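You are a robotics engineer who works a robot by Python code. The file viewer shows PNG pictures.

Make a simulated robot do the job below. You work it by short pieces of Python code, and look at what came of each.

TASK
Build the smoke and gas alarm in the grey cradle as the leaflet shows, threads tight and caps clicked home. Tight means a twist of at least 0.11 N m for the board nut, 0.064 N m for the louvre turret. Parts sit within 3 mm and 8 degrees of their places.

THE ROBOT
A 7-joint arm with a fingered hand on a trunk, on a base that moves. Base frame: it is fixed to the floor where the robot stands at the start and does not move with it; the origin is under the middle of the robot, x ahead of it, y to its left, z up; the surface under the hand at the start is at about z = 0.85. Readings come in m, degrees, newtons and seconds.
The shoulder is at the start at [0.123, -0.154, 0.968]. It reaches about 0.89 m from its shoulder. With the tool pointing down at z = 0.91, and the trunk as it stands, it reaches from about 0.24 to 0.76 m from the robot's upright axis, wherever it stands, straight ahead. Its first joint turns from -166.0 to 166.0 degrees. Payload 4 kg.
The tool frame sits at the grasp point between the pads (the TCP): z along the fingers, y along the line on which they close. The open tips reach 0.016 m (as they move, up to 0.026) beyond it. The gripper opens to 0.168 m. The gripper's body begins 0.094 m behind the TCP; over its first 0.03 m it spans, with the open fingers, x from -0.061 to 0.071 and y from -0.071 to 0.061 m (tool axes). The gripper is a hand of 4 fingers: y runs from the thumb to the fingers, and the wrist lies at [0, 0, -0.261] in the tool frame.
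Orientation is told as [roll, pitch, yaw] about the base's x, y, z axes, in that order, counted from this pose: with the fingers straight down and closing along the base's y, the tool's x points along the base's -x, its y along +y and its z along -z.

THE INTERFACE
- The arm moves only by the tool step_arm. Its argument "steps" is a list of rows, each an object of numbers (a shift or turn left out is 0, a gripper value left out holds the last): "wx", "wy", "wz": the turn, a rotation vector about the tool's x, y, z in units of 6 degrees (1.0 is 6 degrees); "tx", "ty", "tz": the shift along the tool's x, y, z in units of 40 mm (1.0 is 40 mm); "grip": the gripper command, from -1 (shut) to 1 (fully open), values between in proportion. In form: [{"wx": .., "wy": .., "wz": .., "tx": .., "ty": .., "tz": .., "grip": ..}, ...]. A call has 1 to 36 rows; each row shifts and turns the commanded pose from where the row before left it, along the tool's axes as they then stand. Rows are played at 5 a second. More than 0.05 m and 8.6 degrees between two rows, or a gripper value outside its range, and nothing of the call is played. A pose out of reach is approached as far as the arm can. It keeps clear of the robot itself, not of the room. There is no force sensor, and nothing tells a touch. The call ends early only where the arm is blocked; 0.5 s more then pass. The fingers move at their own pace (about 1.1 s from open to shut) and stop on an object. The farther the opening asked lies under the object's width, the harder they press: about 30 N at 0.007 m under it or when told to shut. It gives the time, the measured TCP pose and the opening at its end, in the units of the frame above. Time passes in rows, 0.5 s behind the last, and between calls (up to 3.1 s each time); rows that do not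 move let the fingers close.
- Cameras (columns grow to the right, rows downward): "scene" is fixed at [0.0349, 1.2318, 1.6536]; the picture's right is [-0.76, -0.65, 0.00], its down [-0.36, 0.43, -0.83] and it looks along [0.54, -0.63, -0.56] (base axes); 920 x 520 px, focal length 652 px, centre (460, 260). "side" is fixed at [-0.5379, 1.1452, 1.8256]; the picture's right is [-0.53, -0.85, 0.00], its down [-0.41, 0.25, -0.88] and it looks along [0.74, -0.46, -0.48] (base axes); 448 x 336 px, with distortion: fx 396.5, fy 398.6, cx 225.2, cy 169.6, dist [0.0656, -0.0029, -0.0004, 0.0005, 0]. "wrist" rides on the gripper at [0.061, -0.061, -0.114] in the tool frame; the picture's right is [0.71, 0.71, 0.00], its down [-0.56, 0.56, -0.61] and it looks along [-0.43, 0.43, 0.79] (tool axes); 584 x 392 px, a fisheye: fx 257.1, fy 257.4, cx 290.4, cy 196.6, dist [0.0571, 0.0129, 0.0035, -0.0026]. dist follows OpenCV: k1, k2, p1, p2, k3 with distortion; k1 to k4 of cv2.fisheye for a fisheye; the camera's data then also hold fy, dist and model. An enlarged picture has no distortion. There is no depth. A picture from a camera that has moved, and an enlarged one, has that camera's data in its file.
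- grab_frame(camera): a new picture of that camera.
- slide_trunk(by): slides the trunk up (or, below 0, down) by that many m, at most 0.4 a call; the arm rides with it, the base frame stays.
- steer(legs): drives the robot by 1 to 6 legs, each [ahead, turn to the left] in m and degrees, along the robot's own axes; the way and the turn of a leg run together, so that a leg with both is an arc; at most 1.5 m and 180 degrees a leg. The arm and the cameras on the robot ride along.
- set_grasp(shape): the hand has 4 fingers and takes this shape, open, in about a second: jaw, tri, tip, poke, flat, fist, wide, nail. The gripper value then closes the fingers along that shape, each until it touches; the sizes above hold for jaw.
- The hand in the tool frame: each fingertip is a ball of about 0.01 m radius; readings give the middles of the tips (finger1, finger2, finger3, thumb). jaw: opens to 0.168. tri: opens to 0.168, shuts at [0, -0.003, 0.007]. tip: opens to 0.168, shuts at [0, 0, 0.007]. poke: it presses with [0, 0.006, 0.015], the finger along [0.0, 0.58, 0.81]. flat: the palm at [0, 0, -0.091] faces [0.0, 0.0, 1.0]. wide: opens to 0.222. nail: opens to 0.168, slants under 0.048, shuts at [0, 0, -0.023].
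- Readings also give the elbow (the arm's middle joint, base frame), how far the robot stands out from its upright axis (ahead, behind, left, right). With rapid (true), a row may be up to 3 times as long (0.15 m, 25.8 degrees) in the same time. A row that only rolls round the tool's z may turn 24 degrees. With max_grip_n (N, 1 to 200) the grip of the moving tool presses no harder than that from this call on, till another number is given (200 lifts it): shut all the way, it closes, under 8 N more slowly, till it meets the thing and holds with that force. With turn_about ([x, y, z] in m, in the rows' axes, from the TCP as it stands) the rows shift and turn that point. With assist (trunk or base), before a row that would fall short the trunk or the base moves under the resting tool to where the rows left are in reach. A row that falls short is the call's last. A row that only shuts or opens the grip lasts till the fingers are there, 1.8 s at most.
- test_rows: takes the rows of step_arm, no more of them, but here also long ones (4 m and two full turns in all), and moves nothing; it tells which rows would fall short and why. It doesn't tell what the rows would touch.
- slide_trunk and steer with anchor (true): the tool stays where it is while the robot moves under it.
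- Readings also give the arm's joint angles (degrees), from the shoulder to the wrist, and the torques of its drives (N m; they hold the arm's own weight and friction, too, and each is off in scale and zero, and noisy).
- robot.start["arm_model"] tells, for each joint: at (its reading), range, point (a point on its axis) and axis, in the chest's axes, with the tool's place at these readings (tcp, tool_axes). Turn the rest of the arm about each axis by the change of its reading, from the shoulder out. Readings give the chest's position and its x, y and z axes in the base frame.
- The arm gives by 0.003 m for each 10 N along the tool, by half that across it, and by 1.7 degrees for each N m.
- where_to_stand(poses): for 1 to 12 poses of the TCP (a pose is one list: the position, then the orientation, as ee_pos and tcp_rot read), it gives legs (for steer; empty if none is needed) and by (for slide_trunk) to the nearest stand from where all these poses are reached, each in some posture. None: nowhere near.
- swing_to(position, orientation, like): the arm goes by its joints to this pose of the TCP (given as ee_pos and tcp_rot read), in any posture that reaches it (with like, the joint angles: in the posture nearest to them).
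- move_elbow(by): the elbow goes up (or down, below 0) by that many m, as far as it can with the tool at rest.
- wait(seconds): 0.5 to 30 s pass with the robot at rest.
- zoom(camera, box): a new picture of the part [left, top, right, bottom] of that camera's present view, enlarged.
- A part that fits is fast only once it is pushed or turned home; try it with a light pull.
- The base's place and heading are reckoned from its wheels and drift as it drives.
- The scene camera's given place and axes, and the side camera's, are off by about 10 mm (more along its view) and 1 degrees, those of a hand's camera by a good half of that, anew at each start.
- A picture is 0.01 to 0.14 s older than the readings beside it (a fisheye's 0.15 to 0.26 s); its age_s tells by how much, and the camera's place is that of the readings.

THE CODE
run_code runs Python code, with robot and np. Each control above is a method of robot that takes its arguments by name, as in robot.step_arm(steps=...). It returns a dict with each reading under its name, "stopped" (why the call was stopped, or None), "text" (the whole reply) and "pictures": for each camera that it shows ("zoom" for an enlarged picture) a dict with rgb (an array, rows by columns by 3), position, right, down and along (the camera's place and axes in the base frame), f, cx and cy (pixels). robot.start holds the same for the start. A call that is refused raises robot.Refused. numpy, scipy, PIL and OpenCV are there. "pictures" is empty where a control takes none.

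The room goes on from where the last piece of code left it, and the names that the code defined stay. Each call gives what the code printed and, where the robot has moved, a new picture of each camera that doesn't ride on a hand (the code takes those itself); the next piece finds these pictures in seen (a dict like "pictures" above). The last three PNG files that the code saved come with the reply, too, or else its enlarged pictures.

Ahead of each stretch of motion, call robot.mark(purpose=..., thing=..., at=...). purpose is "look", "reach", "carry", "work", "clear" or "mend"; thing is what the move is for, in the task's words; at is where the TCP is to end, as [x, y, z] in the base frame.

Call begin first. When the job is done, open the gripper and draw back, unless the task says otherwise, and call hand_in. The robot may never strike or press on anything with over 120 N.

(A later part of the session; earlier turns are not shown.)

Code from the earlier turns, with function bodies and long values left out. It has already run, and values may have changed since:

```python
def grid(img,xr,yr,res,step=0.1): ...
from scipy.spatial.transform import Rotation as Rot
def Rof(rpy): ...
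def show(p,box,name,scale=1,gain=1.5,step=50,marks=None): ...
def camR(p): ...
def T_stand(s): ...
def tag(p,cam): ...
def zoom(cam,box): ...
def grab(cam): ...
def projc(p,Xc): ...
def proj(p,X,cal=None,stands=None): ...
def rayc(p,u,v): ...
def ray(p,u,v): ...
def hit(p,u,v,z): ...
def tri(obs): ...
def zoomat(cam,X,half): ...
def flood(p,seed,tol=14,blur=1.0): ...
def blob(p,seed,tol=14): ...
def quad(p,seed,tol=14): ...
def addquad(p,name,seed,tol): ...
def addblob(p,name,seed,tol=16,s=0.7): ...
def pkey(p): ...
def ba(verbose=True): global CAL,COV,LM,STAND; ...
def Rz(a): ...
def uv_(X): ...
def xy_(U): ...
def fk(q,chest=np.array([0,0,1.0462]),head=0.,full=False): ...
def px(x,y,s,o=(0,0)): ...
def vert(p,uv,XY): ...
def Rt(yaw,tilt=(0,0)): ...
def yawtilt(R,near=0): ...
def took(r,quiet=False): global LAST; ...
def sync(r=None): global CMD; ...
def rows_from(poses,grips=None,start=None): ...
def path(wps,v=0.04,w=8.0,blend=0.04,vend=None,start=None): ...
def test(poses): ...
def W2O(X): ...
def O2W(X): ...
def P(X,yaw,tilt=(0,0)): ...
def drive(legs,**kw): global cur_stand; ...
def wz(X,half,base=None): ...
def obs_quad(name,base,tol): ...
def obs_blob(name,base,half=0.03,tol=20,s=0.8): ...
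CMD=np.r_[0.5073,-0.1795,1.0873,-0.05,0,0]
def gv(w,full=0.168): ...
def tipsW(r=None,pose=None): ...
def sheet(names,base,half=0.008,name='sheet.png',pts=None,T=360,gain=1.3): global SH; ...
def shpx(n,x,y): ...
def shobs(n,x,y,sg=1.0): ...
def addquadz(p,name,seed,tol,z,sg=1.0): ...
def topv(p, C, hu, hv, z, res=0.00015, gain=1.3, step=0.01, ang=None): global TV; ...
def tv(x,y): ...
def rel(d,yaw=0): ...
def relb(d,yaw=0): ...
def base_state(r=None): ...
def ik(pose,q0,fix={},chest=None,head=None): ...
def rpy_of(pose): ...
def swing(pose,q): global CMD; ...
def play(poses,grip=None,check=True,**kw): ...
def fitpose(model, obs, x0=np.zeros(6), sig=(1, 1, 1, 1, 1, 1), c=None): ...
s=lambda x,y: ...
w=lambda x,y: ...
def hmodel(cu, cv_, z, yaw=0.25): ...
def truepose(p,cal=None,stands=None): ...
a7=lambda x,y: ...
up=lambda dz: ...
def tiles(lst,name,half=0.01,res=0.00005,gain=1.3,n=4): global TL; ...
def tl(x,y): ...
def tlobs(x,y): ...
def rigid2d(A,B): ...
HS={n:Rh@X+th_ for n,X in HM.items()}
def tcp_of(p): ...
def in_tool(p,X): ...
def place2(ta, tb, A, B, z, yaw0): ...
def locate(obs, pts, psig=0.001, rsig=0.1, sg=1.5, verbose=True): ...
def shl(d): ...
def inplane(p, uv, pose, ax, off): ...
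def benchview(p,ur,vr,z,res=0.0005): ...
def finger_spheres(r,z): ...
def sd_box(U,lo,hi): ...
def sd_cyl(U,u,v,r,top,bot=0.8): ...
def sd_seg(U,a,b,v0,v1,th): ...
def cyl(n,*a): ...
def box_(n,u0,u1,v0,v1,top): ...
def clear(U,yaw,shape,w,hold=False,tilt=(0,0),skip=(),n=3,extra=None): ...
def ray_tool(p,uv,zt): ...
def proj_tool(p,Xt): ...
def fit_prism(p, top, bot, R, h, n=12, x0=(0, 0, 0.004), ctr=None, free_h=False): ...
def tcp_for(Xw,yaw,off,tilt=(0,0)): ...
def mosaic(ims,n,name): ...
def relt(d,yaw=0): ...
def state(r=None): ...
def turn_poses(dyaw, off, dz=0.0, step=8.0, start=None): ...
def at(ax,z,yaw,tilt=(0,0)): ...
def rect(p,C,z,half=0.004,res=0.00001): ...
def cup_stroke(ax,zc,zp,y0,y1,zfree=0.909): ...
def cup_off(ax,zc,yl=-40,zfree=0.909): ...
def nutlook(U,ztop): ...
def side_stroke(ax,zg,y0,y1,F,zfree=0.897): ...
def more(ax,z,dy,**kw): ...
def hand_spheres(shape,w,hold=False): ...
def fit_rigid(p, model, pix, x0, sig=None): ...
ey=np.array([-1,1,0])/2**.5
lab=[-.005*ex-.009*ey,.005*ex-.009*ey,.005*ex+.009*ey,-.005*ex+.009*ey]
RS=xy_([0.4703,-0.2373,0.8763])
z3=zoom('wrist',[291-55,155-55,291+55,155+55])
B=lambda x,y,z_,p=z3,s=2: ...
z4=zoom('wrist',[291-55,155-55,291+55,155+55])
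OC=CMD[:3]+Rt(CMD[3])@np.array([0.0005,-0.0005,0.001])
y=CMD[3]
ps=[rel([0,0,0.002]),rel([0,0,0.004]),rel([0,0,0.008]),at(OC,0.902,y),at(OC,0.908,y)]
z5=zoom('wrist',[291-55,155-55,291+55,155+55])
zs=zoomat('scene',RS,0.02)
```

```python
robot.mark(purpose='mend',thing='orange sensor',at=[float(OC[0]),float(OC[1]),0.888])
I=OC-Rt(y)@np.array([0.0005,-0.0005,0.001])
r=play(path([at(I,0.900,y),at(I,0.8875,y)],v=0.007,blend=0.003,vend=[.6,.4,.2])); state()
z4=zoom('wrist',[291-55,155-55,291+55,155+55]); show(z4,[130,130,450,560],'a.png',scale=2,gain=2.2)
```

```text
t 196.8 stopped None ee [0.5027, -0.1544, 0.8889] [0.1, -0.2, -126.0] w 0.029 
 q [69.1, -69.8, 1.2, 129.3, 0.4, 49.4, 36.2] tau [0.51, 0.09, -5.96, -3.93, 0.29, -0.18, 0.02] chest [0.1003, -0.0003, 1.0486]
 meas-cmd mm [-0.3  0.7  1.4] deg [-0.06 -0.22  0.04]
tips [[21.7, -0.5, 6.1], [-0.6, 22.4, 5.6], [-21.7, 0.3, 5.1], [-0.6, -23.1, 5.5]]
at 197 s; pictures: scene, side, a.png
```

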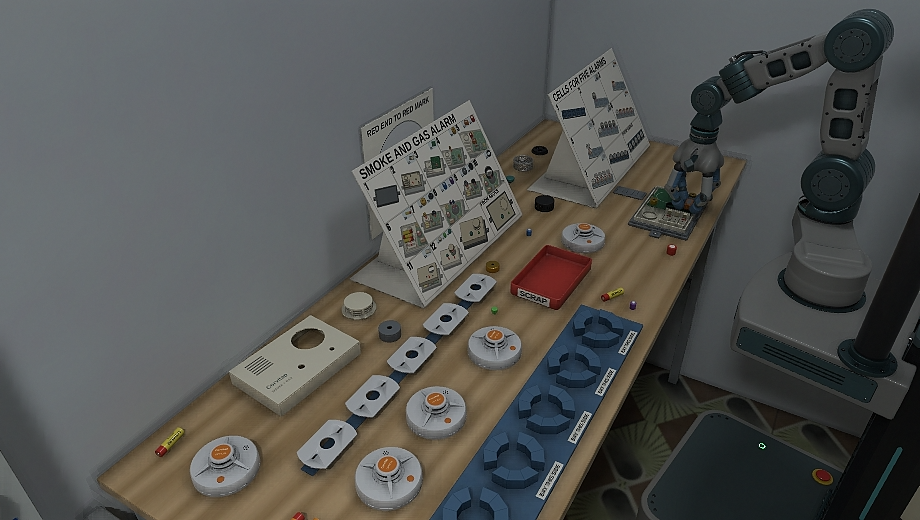

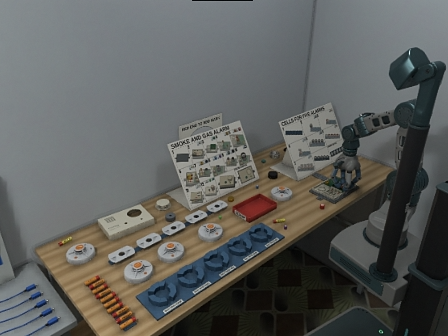

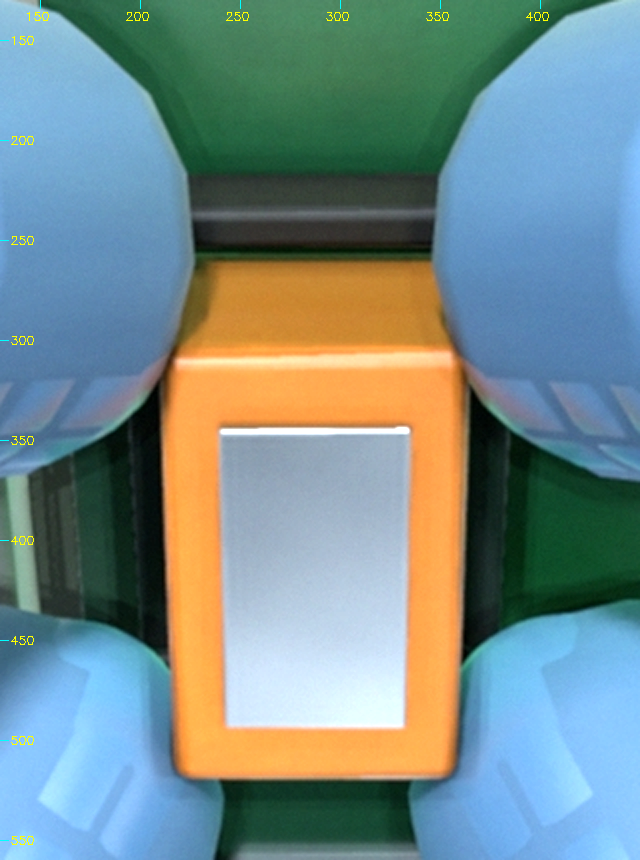

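```python
pp=np.array([px(220,427,2,(130,130)),px(411,426,2,(130,130)),px(405,728,2,(130,130)),px(227,728,2,(130,130))]) if False else np.array([(220,427),(411,426),(405,728),(227,728)])/2+130
x1=fit_rigid(z4,[1.0*np.array(l)*0.98 for l in lab],pp,np.array([0,0,0.002,0,0,0.]))
x2=fit_rigid(z3,[1.0*np.array(l)*0.98 for l in lab],np.array([(481,699),(671,698),(665,977),(488,977)])/2,np.array([0,0,0.002,0,0,0.]))
for x_ in (x2,x1):
    Rm=Rot.from_rotvec(x_[3:]).as_matrix()
    for s_ in (-1,1):
        b=x_[:3]+Rm@(s_*0.013*ey+[0,0,0.0143]); print(s_,'along',round(b@ey*1000,2),'z',round(b[2]*1000,2))
zs=zoomat('scene',RS,0.02); show(zs,[380,180,580,330],'c.png',scale=5,gain=2.2)
zd=zoomat('side',RS,0.02); show(zd,[100,80,350,260],'a.png',scale=4,gain=2.2)
```

```text
c mm [ 0.67 -0.74  0.54] rot [-5.85 -6.09  0.1 ] rms 0.16
c mm [ 0.28 -0.31  1.31] rot [-0.59 -0.79  0.08] rms 0.12
-1 along -13.17 z 15.83
1 along 12.83 z 15.39
-1 along -11.76 z 16.59
1 along 13.96 z 12.77
at 197 s; pictures: c.png, a.png
```

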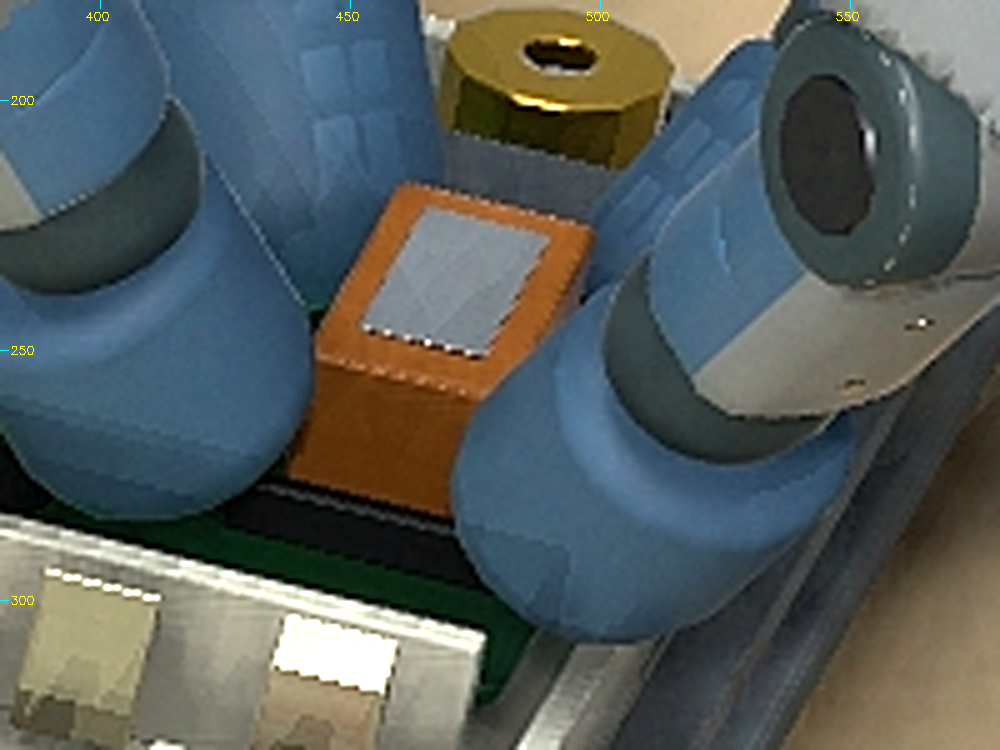

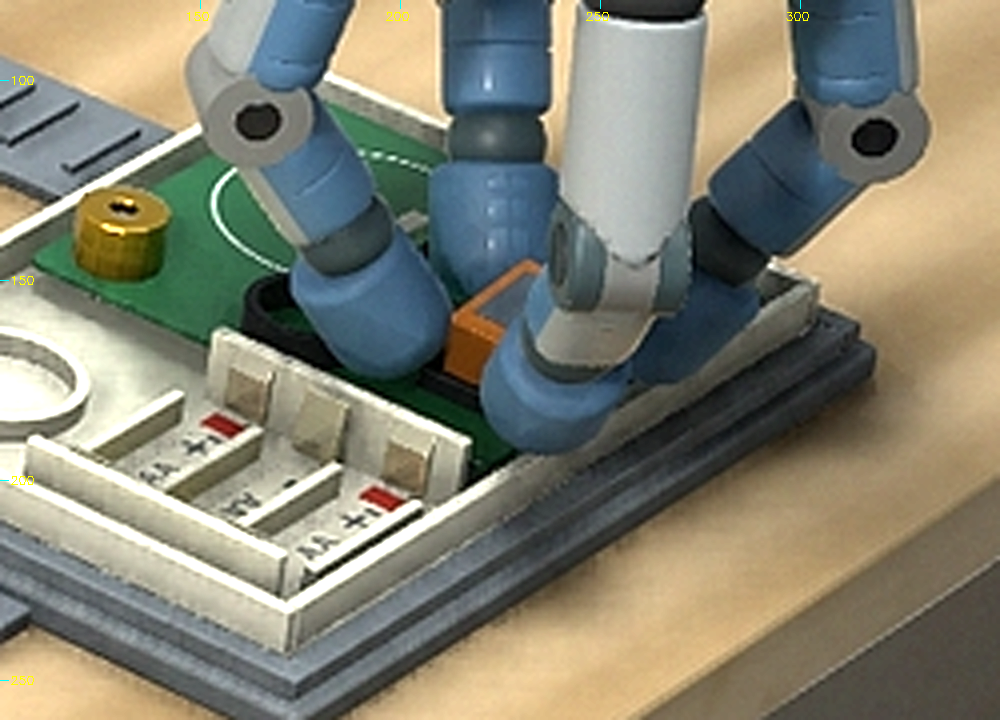

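```python
r=play([relb([0,0.0009,0]),relb([0,0.0017,0])]); state()
z4=zoom('wrist',[291-55,155-55,291+55,155+55]); show(z4,[130,130,450,560],'a.png',scale=2,gain=2.2)
```

```text
t 197.7 stopped None ee [0.5028, -0.1535, 0.8896] [0.2, -0.2, -126.0] w 0.0296 
 q [69.0, -70.0, 1.1, 129.5, 0.5, 49.3, 36.4] tau [0.06, -0.38, -6.0, -4.07, -0.09, 0.25, 0.02] chest [0.1004, -0.0004, 1.0486]
 meas-cmd mm [ 0.1 -0.1  2.1] deg [-0.06 -0.28 -0.04]
tips [[21.7, -0.5, 6.1], [-0.6, 22.4, 5.6], [-21.7, 0.3, 5.1], [-0.6, -23.1, 5.5]]
at 198 s; pictures: scene, side, a.png
```

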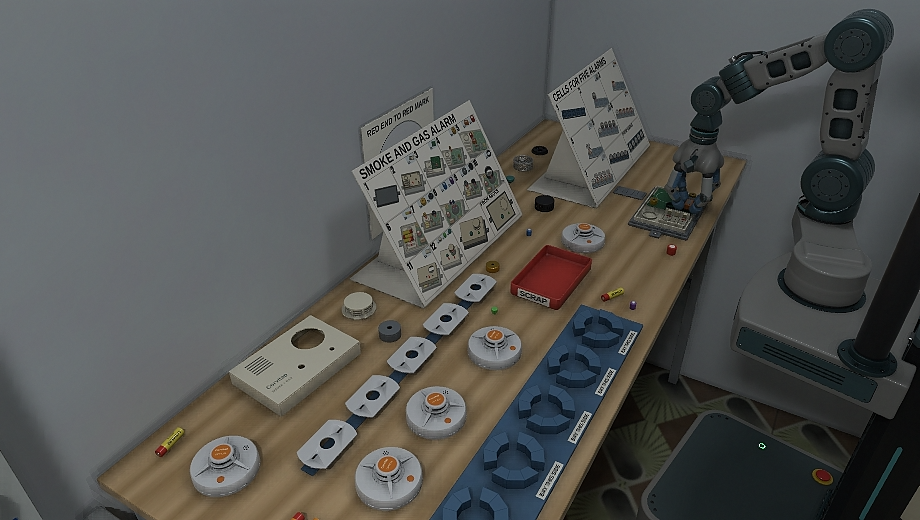

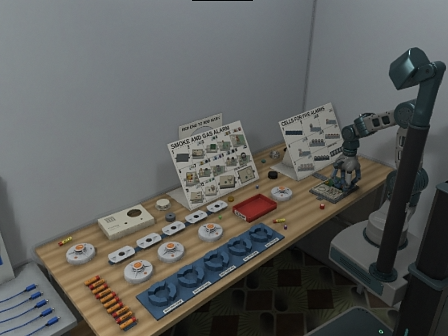

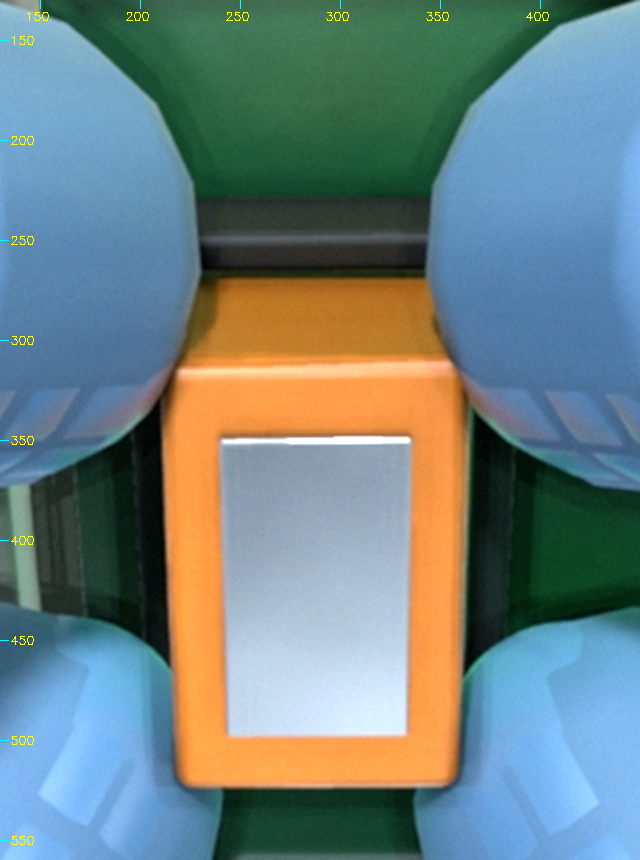

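```python
ps=[relb([0,0.0006,0]),relb([0,0.0006,0]),relb([0,0.0006,0.003]),relb([0,0.0003,0.008]),relb([0,0,0.015]),relb([0,-0.001,0.021])]
r=play(ps,grip=[None,gv(0.036)]+[gv(0.036)]*4); state()
w5=grab('wrist'); z5=zoom('wrist',[291-55,155-55,291+55,155+55]); show(z5,[130,100,450,560],'b.png',scale=2.5,gain=2)
zs=zoomat('scene',RS,0.02); show(zs,[380,180,580,330],'c.png',scale=5,gain=2.2)
```

```text
t 199.5 stopped None ee [0.5033, -0.1538, 0.9105] [0.1, -0.1, -126.0] w 0.0357 
 q [68.9, -69.4, -1.4, 127.7, 0.4, 53.5, 36.1] tau [-0.38, 0.27, -6.68, -5.47, -0.07, 0.05, -0.04] chest [0.1005, -0.0005, 1.0486]
 meas-cmd mm [0.4 0.6 2. ] deg [-0.06 -0.14 -0.02]
tips [[27.3, -0.3, 6.6], [-0.2, 27.0, 6.6], [-27.6, 0.5, 7.0], [0.5, -27.1, 7.4]]
at 200 s; pictures: scene, side, b.png, c.png
```

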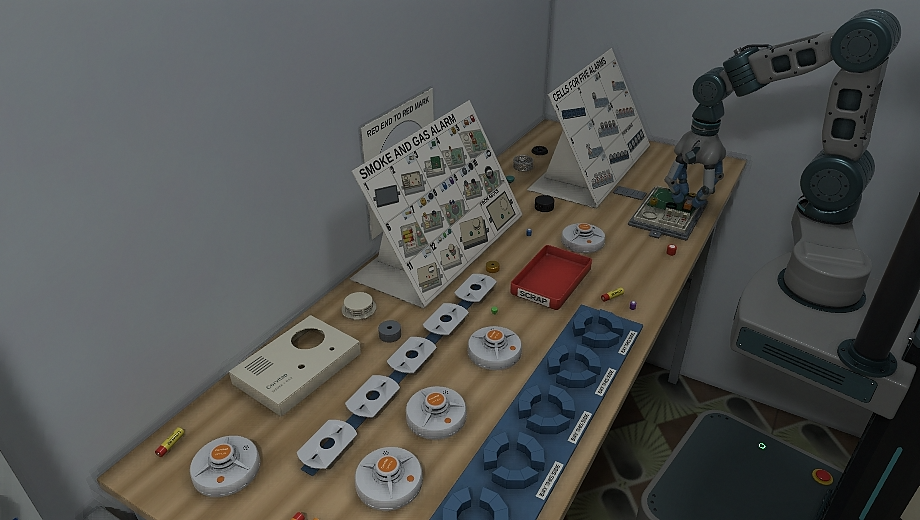

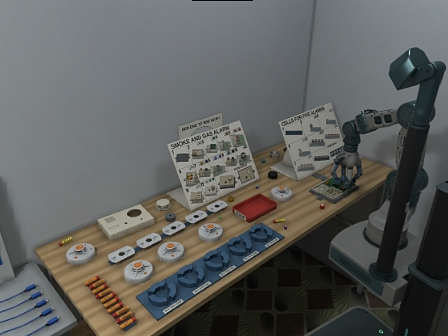

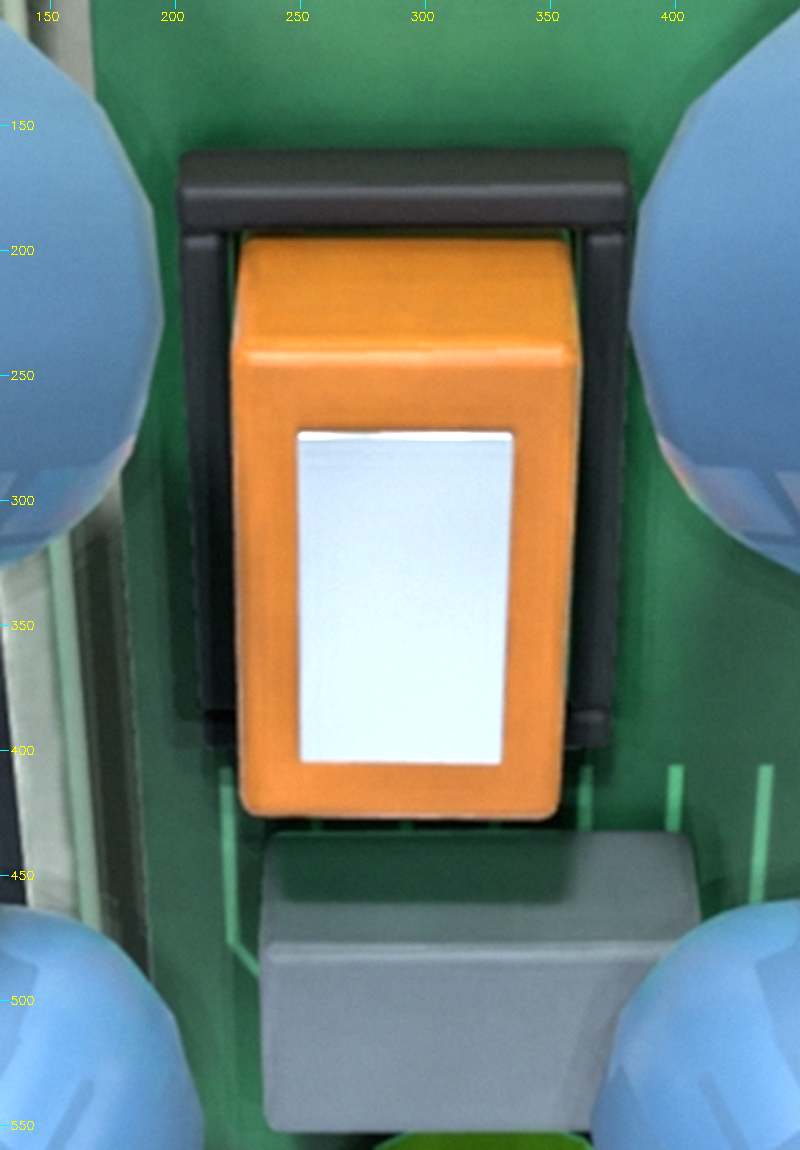

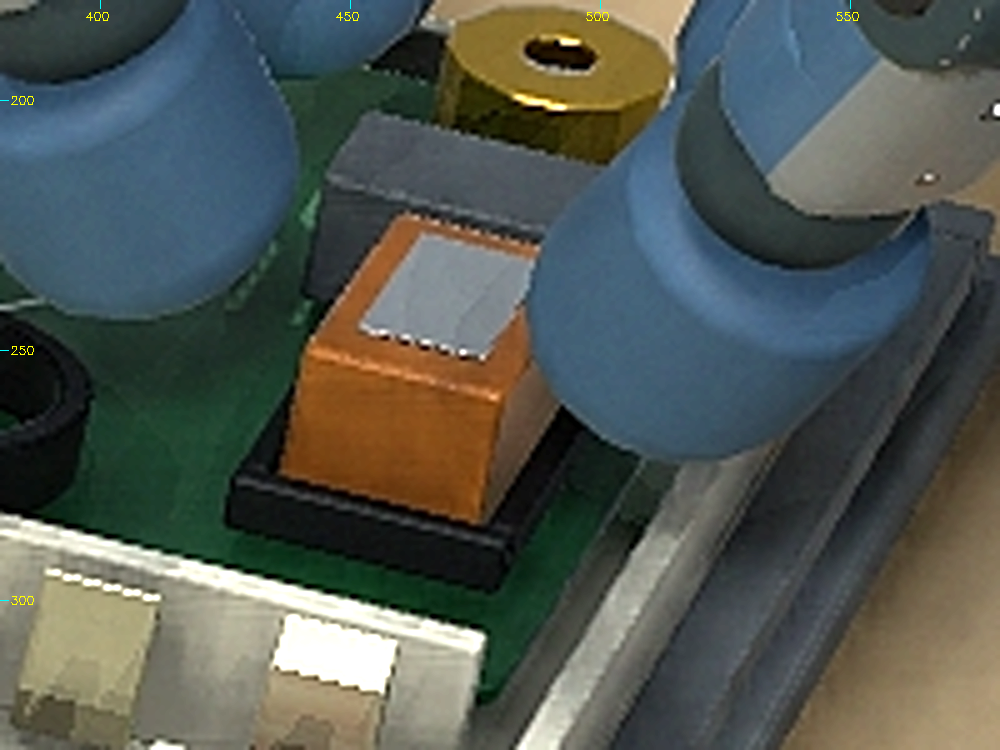

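```python
pp=np.array([(297,432),(514,431),(501,764),(301,762)])/2.5+[130,100]
x1=fit_rigid(z5,[np.array(l)*0.98 for l in lab],pp,np.array([0,0,0.02,0,0,0.]))
t,R=tcp_of(w5); print(uv_(t),uv_(t+R@x1[:3]))
f=lambda x,y,z_: uv_(hit(z5,x/2.5+130,y/2.5+100,z_))
print('rim outer base',f(400,150,0.8723),'rim outer top',f(400,188,0.8763),'rim inner',f(400,228,0.8763),f(400,238,0.8763))
for zt in (0.8863,0.888,0.890): print(zt,'near top edge',f(400,348,zt),'far top edge',f(400,817,zt))
print('bottom edge',[f(400,238,z_)[1].round(4) for z_ in (0.8723,0.8743,0.8763)])
print('relay',f(500,831,0.8723),f(500,945,0.8837),f(500,945,0.882))
lc=px(452,296,5,(380,180)); print(uv_(tri([(z5,pp.mean(0)),(zs,lc)])[0]) if isinstance(tri([(z5,pp.mean(0)),(zs,lc)]),tuple) else uv_(tri([(z5,pp.mean(0)),(zs,lc)])))
```

```text
c mm [ 0.47  0.02 18.44] rot [-0.28 -1.33  0.77] rms 0.3
[ 0.46813793 -0.23656206  0.91025178] [ 0.46849496 -0.2363038   0.89181098]
rim outer base [ 0.46860099 -0.22218684  0.8723    ] rim outer top [ 0.46859064 -0.22243065  0.8763    ] rim inner [ 0.46855783 -0.22447529  0.8763    ] [ 0.46854955 -0.22499161  0.8763    ]
0.8863 near top edge [ 0.46851815 -0.22594521  0.8863    ] far top edge [ 0.46809776 -0.25214613  0.8863    ]
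0.888 near top edge [ 0.46852869 -0.2251179   0.888     ] far top edge [ 0.46811347 -0.25099621  0.888     ]
0.89 near top edge [ 0.46854108 -0.22414459  0.89      ] far top edge [ 0.46813196 -0.24964337  0.89      ]
bottom edge [np.float64(-0.2268), np.float64(-0.2259), np.float64(-0.225)]
relay [ 0.47362644 -0.2626708   0.8723    ] [ 0.47332937 -0.26230734  0.8837    ] [ 0.47337718 -0.26355881  0.882     ]
[ 0.46856254 -0.23878591  0.88696997]
at 200 s; pictures: none, as the robot has not moved
```

```python
PC=CMD[:3]+Rt(CMD[3])@np.array([-0.0004,0.0008,0]); y=CMD[3]
robot.mark(purpose='work',thing='orange sensor',at=[float(PC[0]),float(PC[1]),0.90])
play([CMD.copy()],grip=gv(0.003),max_grip_n=200,quiet=True); state()
for zs_ in ([0.905,0.902,0.900],[0.897,0.894]):
    r=play([at(PC,z_,y) for z_ in zs_]); state()
zs=zoomat('scene',RS,0.02); show(zs,[380,180,580,330],'c.png',scale=5,gain=2.2)
```

```text
tips [[11.1, 0.0, 8.5], [0.4, 8.7, 7.9], [-10.1, 0.2, 8.3], [-0.2, -8.7, 8.4]]
t 202.2 stopped None ee [0.5026, -0.1545, 0.904] [0.1, -0.2, -126.0] w 0.0004 
 q [68.8, -69.3, -0.5, 128.2, 0.5, 52.3, 36.0] tau [-0.24, -0.14, -5.09, -3.31, 0.11, -0.33, 0.02] chest [0.101, 0.0003, 1.0489]
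 meas-cmd mm [-0.7  0.7  4. ] deg [-0.06 -0.22  0.04]
tips [[9.2, 0.4, 7.2], [-0.5, 8.2, 8.3], [-9.4, 0.2, 8.1], [-0.6, -7.5, 6.9]]
t 202.9 stopped None ee [0.5025, -0.1546, 0.9037] [0.5, -0.2, -126.0] w 0.0004 
 q [68.6, -69.3, -0.5, 128.3, 0.8, 52.0, 36.0] tau [-0.67, -0.16, -0.42, 0.22, -0.13, -0.7, -0.03] chest [0.1001, -0.0002, 1.0482]
 meas-cmd mm [-0.8  0.6  9.7] deg [-0.06 -0.46 -0.29]
tips [[9.2, 0.4, 7.2], [-0.5, 8.2, 8.3], [-9.4, 0.2, 8.1], [-0.6, -7.5, 6.9]]
at 203 s; pictures: scene, side, c.png
```

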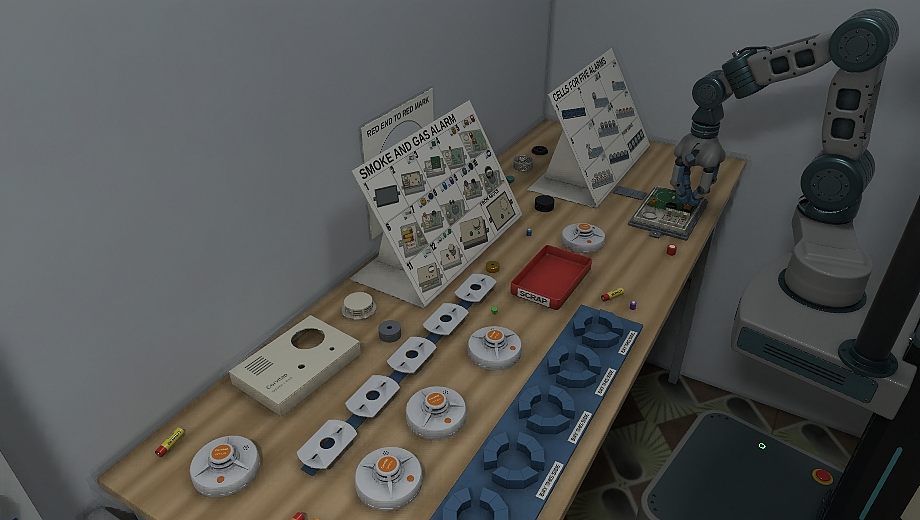

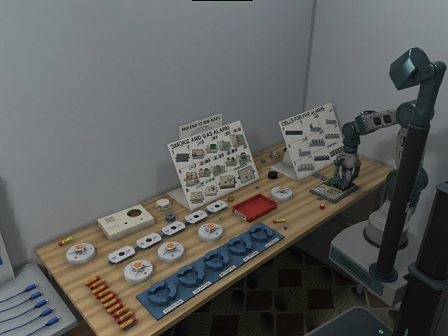

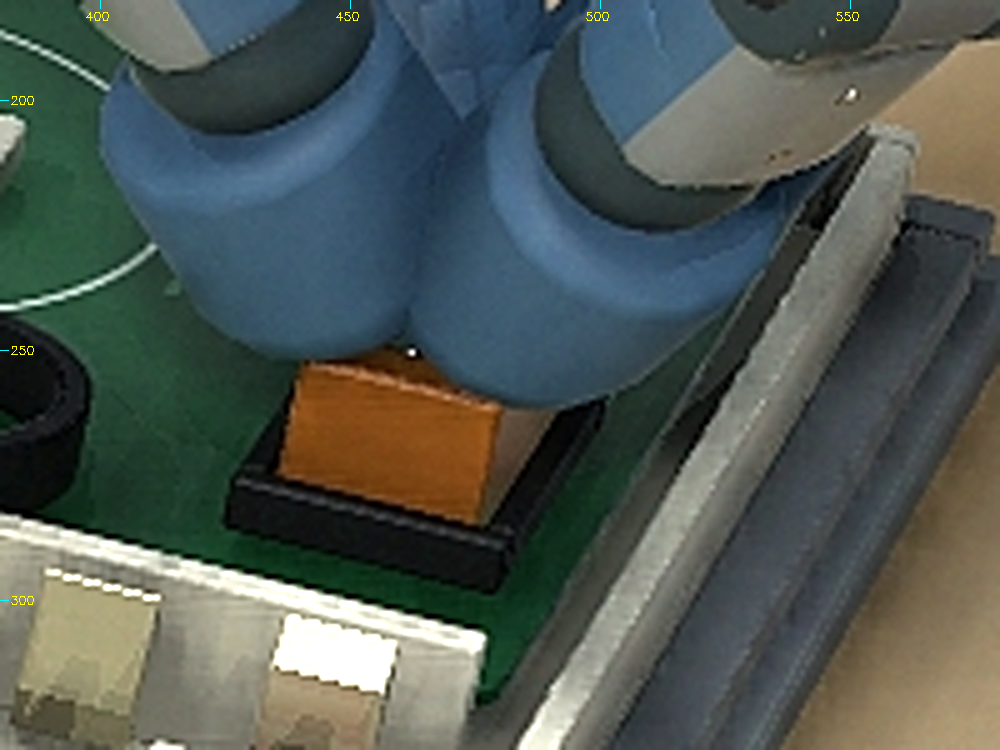

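```python
PC2=PC+Rt(y)@np.array([0.0005,-0.0007,0])
play([at(PC2,0.902,y),at(PC2,0.907,y),at(PC2,0.907,y)],grip=[None,None,gv(0.030)],quiet=True)
za=zoom('wrist',[291-55,155-55,291+55,155+55]); sa=zoomat('scene',RS,0.02)
r=play([at(PC2,0.899,y),at(PC2,0.892,y),at(PC2,0.8893,y),at(PC2,0.8893,y)],grip=[None,None,None,-1],max_grip_n=8); state()
r=play([at(PC2,0.891,y),at(PC2,0.8925,y)]); state()
sb=zoomat('scene',RS,0.02)
mosaic([show(p,[400,200,540,310],None,scale=6,gain=2.2) for p in (sa,sb)],2,'c.png')
```

```text
t 206.0 stopped None ee [0.5035, -0.1534, 0.8894] [0.2, -0.1, -125.8] w 0.0241 
 q [68.4, -68.9, 0.7, 129.9, 0.3, 49.4, 36.2] tau [0.56, 0.1, -6.99, -4.72, 0.34, 0.09, -0.04] chest [0.1009, 0.001, 1.048]
 meas-cmd mm [0.5 0.9 0.1] deg [ 0.14 -0.2  -0.1 ]
tips [[21.0, 0.0, 6.4], [0.0, 20.5, 5.8], [-20.4, -0.5, 6.2], [-0.3, -19.9, 6.0]]
t 206.7 stopped None ee [0.5017, -0.1536, 0.8927] [0.2, -0.1, -125.9] w 0.0241 
 q [68.3, -68.9, 0.3, 129.7, 0.4, 49.9, 36.2] tau [0.48, 0.02, -7.4, -5.44, -0.14, 0.05, -0.03] chest [0.1008, 0.0009, 1.0481]
 meas-cmd mm [-1.3  0.7  0.2] deg [ 0.04 -0.2  -0.1 ]
tips [[21.0, 0.0, 6.4], [0.0, 20.5, 5.8], [-20.4, -0.5, 6.2], [-0.3, -19.9, 6.0]]
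at 207 s; pictures: scene, side, c.png
```

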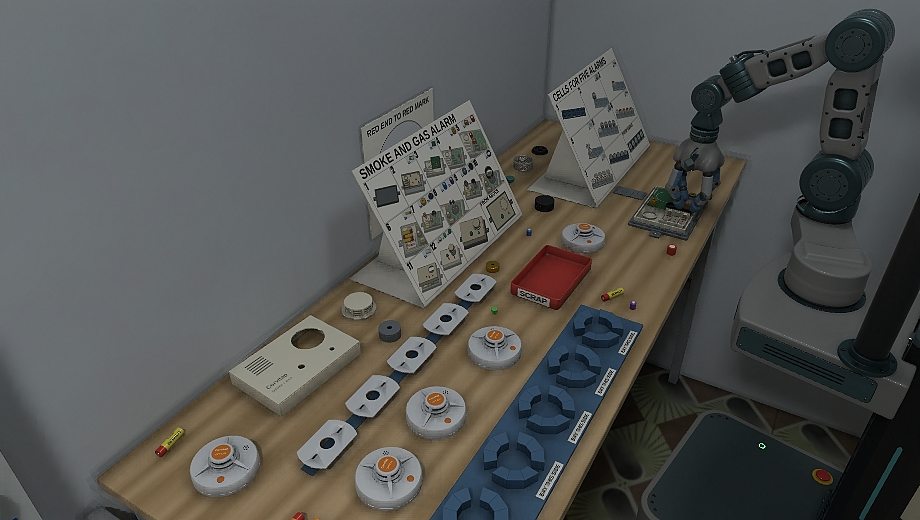

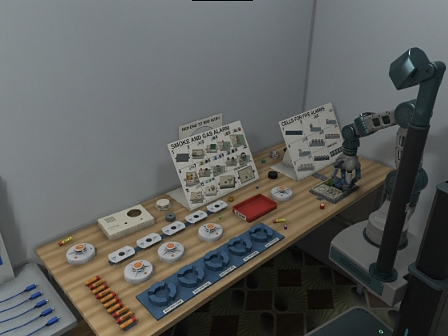

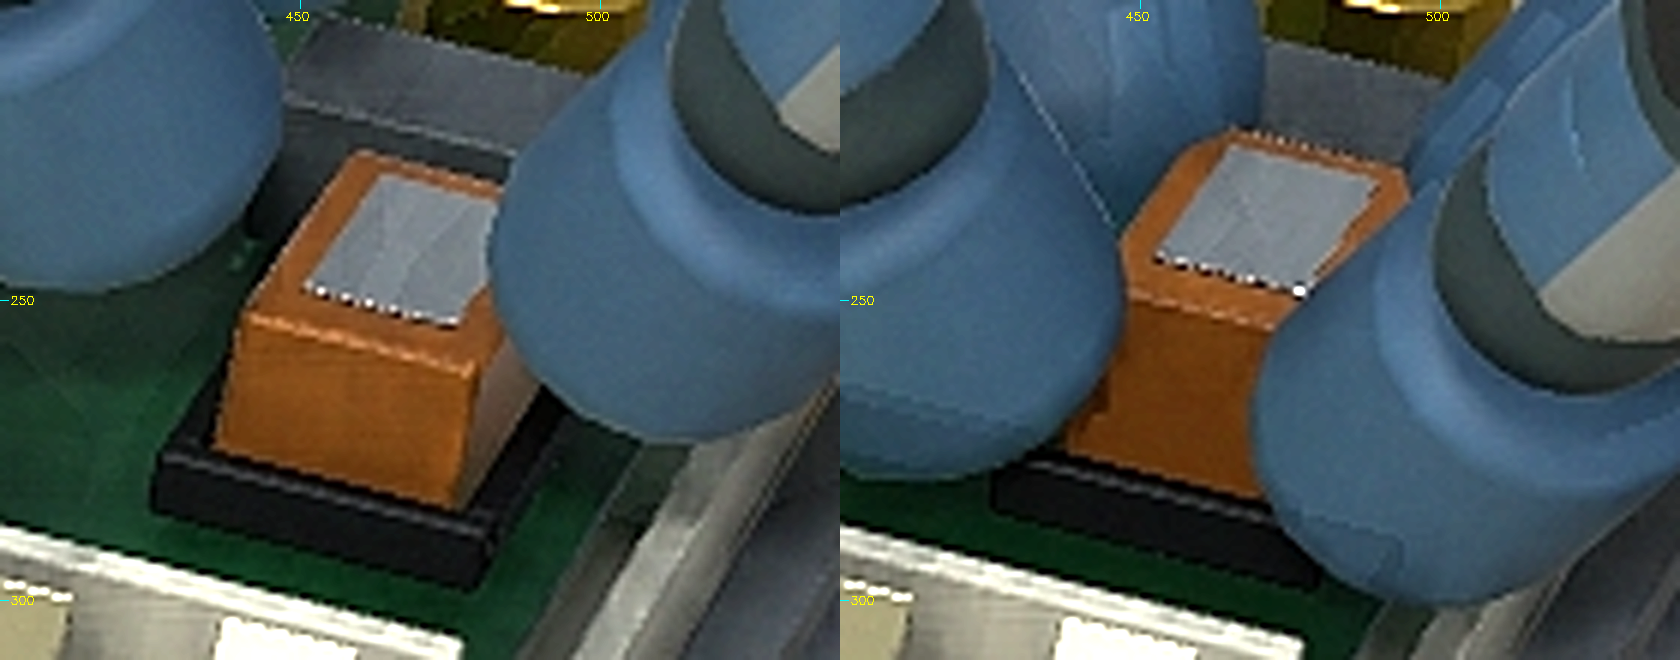

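```python
robot.mark(purpose='mend',thing='orange sensor',at=[float(PC2[0]),float(PC2[1]),0.888])
r=play([at(PC2,0.895,y),at(PC2,0.897,y),at(PC2,0.894,y),at(PC2,0.891,y),at(PC2,0.8895,y)],grip=-1,max_grip_n=14); state()
S_=[zoomat('scene',RS,0.02)]
for z_ in (0.8875,0.8845):
    r=play([at(PC2,z_,y)]); state(); S_.append(zoomat('scene',RS,0.02))
mosaic([show(p,[420,210,520,310],None,scale=6,gain=2.2) for p in S_],3,'c.png')
```

```text
t 208.0 stopped None ee [0.5032, -0.1526, 0.8946] [0.3, -0.2, -126.0] w 0.0251 
 q [68.1, -68.9, 0.1, 129.8, 0.6, 49.9, 36.2] tau [-0.19, -0.36, -4.01, -3.09, 0.1, -0.57, 0.01] chest [0.1001, 0.0011, 1.0494]
 meas-cmd mm [0.2 1.7 5.1] deg [-0.06 -0.34 -0.13]
tips [[19.8, 0.5, 6.8], [0.6, 19.8, 4.8], [-20.6, 0.0, 6.6], [-0.3, -19.9, 6.0]]
t 208.4 stopped None ee [0.5031, -0.1524, 0.8943] [0.4, -0.2, -126.0] w 0.0251 
 q [68.1, -68.9, 0.2, 129.8, 0.7, 49.8, 36.2] tau [-0.45, -0.2, -3.91, -2.64, 0.03, -0.55, 0.0] chest [0.0999, 0.0012, 1.0494]
 meas-cmd mm [0.1 1.9 6.8] deg [-0.06 -0.4  -0.21]
tips [[19.8, 0.5, 6.8], [0.6, 19.8, 4.8], [-20.6, 0.0, 6.6], [-0.3, -19.9, 6.0]]
t 208.7 stopped None ee [0.5021, -0.1528, 0.8924] [0.7, -0.3, -126.0] w 0.0256 
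 q [68.0, -69.0, 0.2, 130.0, 0.9, 49.5, 36.3] tau [-0.43, -0.11, -1.56, -0.93, 0.01, -0.74, -0.02] chest [0.0984, 0.0004, 1.0481]
 meas-cmd mm [-0.9  1.5  7.9] deg [-0.06 -0.65 -0.39]
tips [[19.8, 0.5, 6.8], [0.6, 19.8, 4.8], [-20.6, 0.0, 6.6], [-0.3, -19.9, 6.0]]
at 209 s; pictures: scene, side, c.png
```

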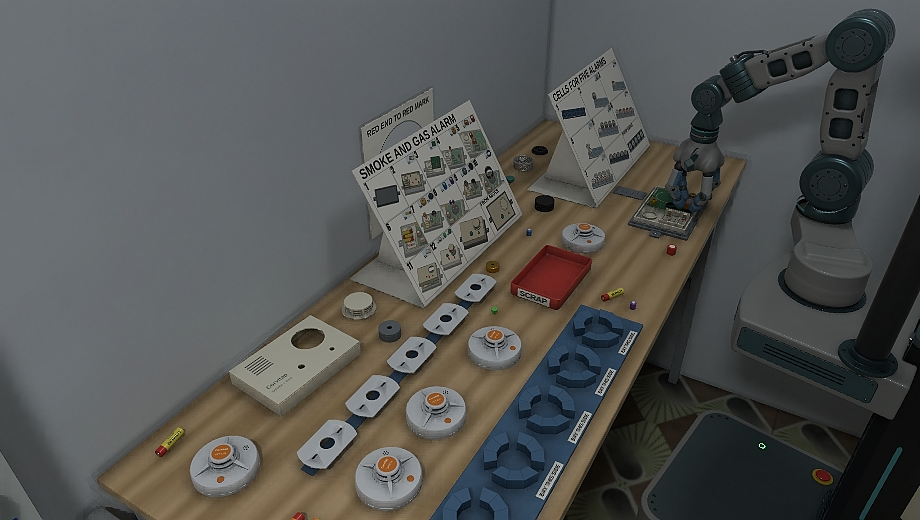

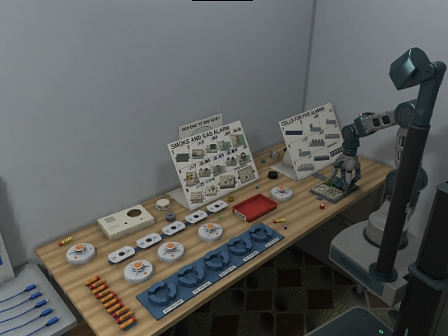

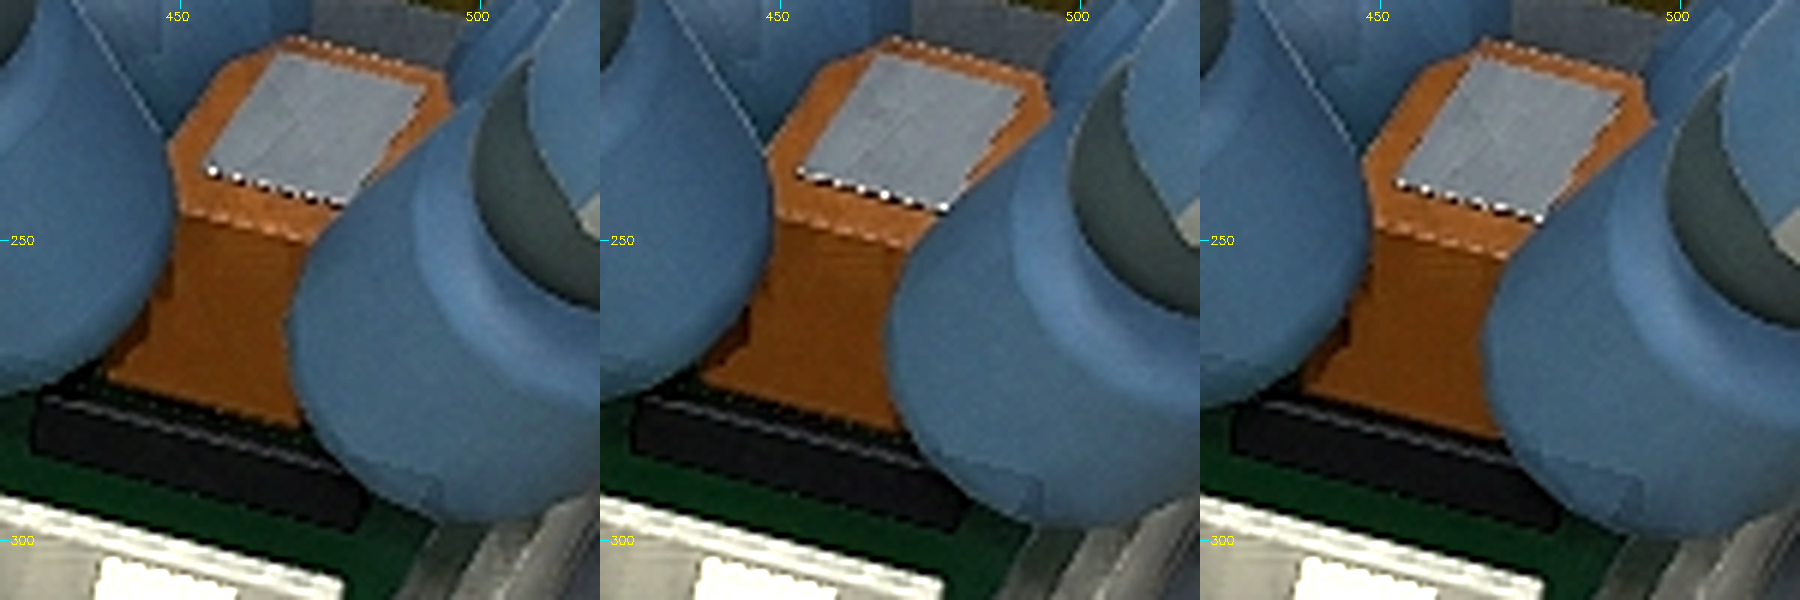

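```python
r=play([at(PC2,0.889,y),at(PC2,0.893,y),at(PC2,0.895,y)]); state()
w4=grab('wrist'); z4=zoom('wrist',[291-55,155-55,291+55,155+55]); show(z4,[130,130,450,560],'b.png',scale=2.5,gain=2.4)
print(uv_(O2W(PC2)),uv_(O2W(I)))
```

```text
t 209.6 stopped None ee [0.503, -0.1538, 0.8944] [0.2, -0.2, -126.0] w 0.0254 
 q [68.0, -68.6, -0.1, 129.6, 0.4, 50.5, 36.1] tau [0.67, 0.44, -6.93, -5.41, -0.12, 0.01, -0.04] chest [0.1004, -0.0005, 1.0471]
 meas-cmd mm [-0.   0.5 -0.6] deg [-0.06 -0.28 -0.04]
tips [[19.8, 0.5, 6.8], [-0.2, 20.6, 4.2], [-20.6, 0.0, 6.6], [-0.2, -18.5, 5.8]]
[ 0.46894536 -0.23697864  0.9085    ] [ 0.46880395 -0.23767691  0.88615348]
at 210 s; pictures: scene, side, b.png
```

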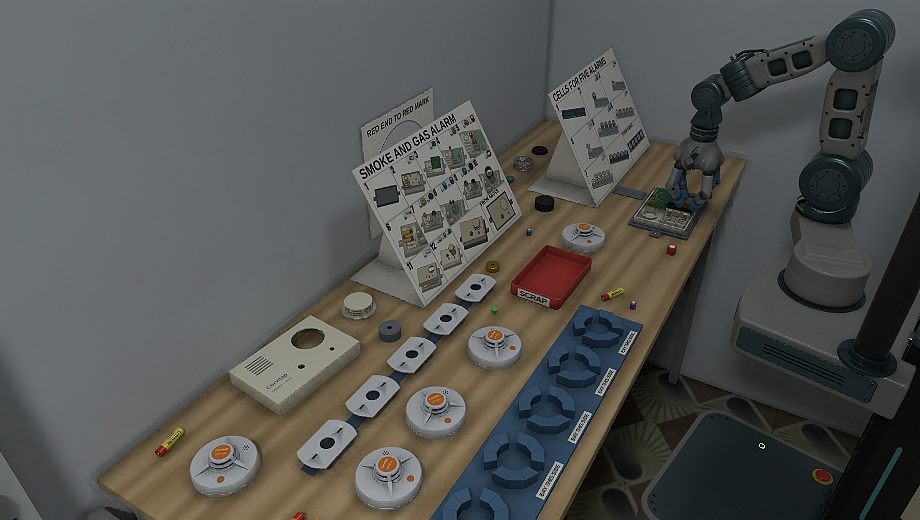

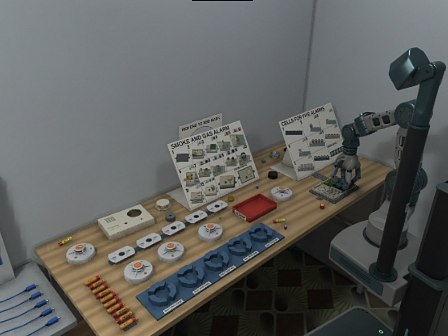

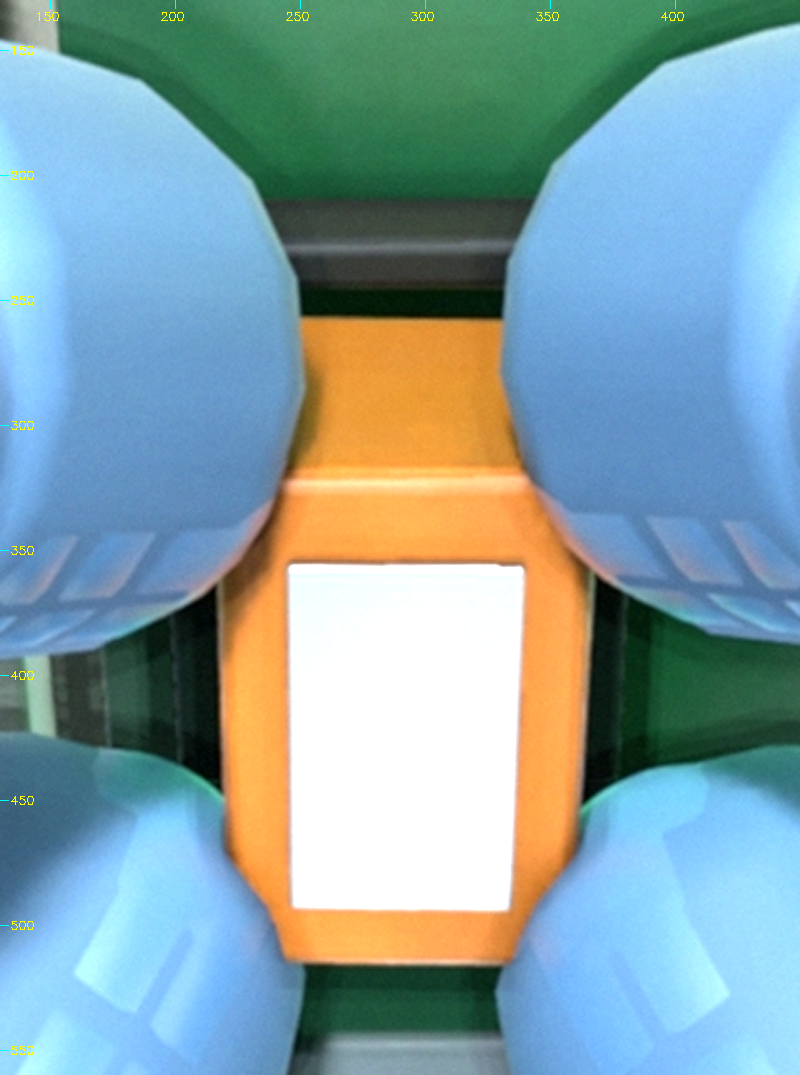

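```python
def housing_views(w_,keys=('r3','r1','r2','n2')):
    D={'r3':([0.4655,-0.192,0.865],['r3NR','r3FR']),'r1':([0.5015,-0.192,0.865],['r1NR','r1FR']),'r2':([0.4835,-0.149,0.865],['r2NL','r2FL']),'n2':([0.4743,-0.2906,0.883],['s2t']),'n1':([0.5473,-0.2185,0.883],['s1t'])}
    V={k:wz(xy_(D[k][0]),0.011,w_) for k in keys}
    mosaic([show(V[k],[0,0,584,584],None,scale=0.75,marks=[proj(V[k],HS[n]) for n in D[k][1]]) for k in keys],4,'a.png'); return V
V=housing_views(w4)
pp=np.array([(288,564),(524,564),(510,911),(293,908)])/2.5+130
x1=fit_rigid(z4,[np.array(l)*0.98 for l in lab],pp,np.array([0,0,0.002,0,0,0.]))
zs=zoomat('scene',RS,0.02); show(zs,[200,80,750,450],'c.png',scale=2.5,gain=2.2)
```

```text
c mm [-0.44  0.91  2.25] rot [-1.05 -1.19  0.71] rms 0.28
at 210 s; pictures: a.png, c.png
```

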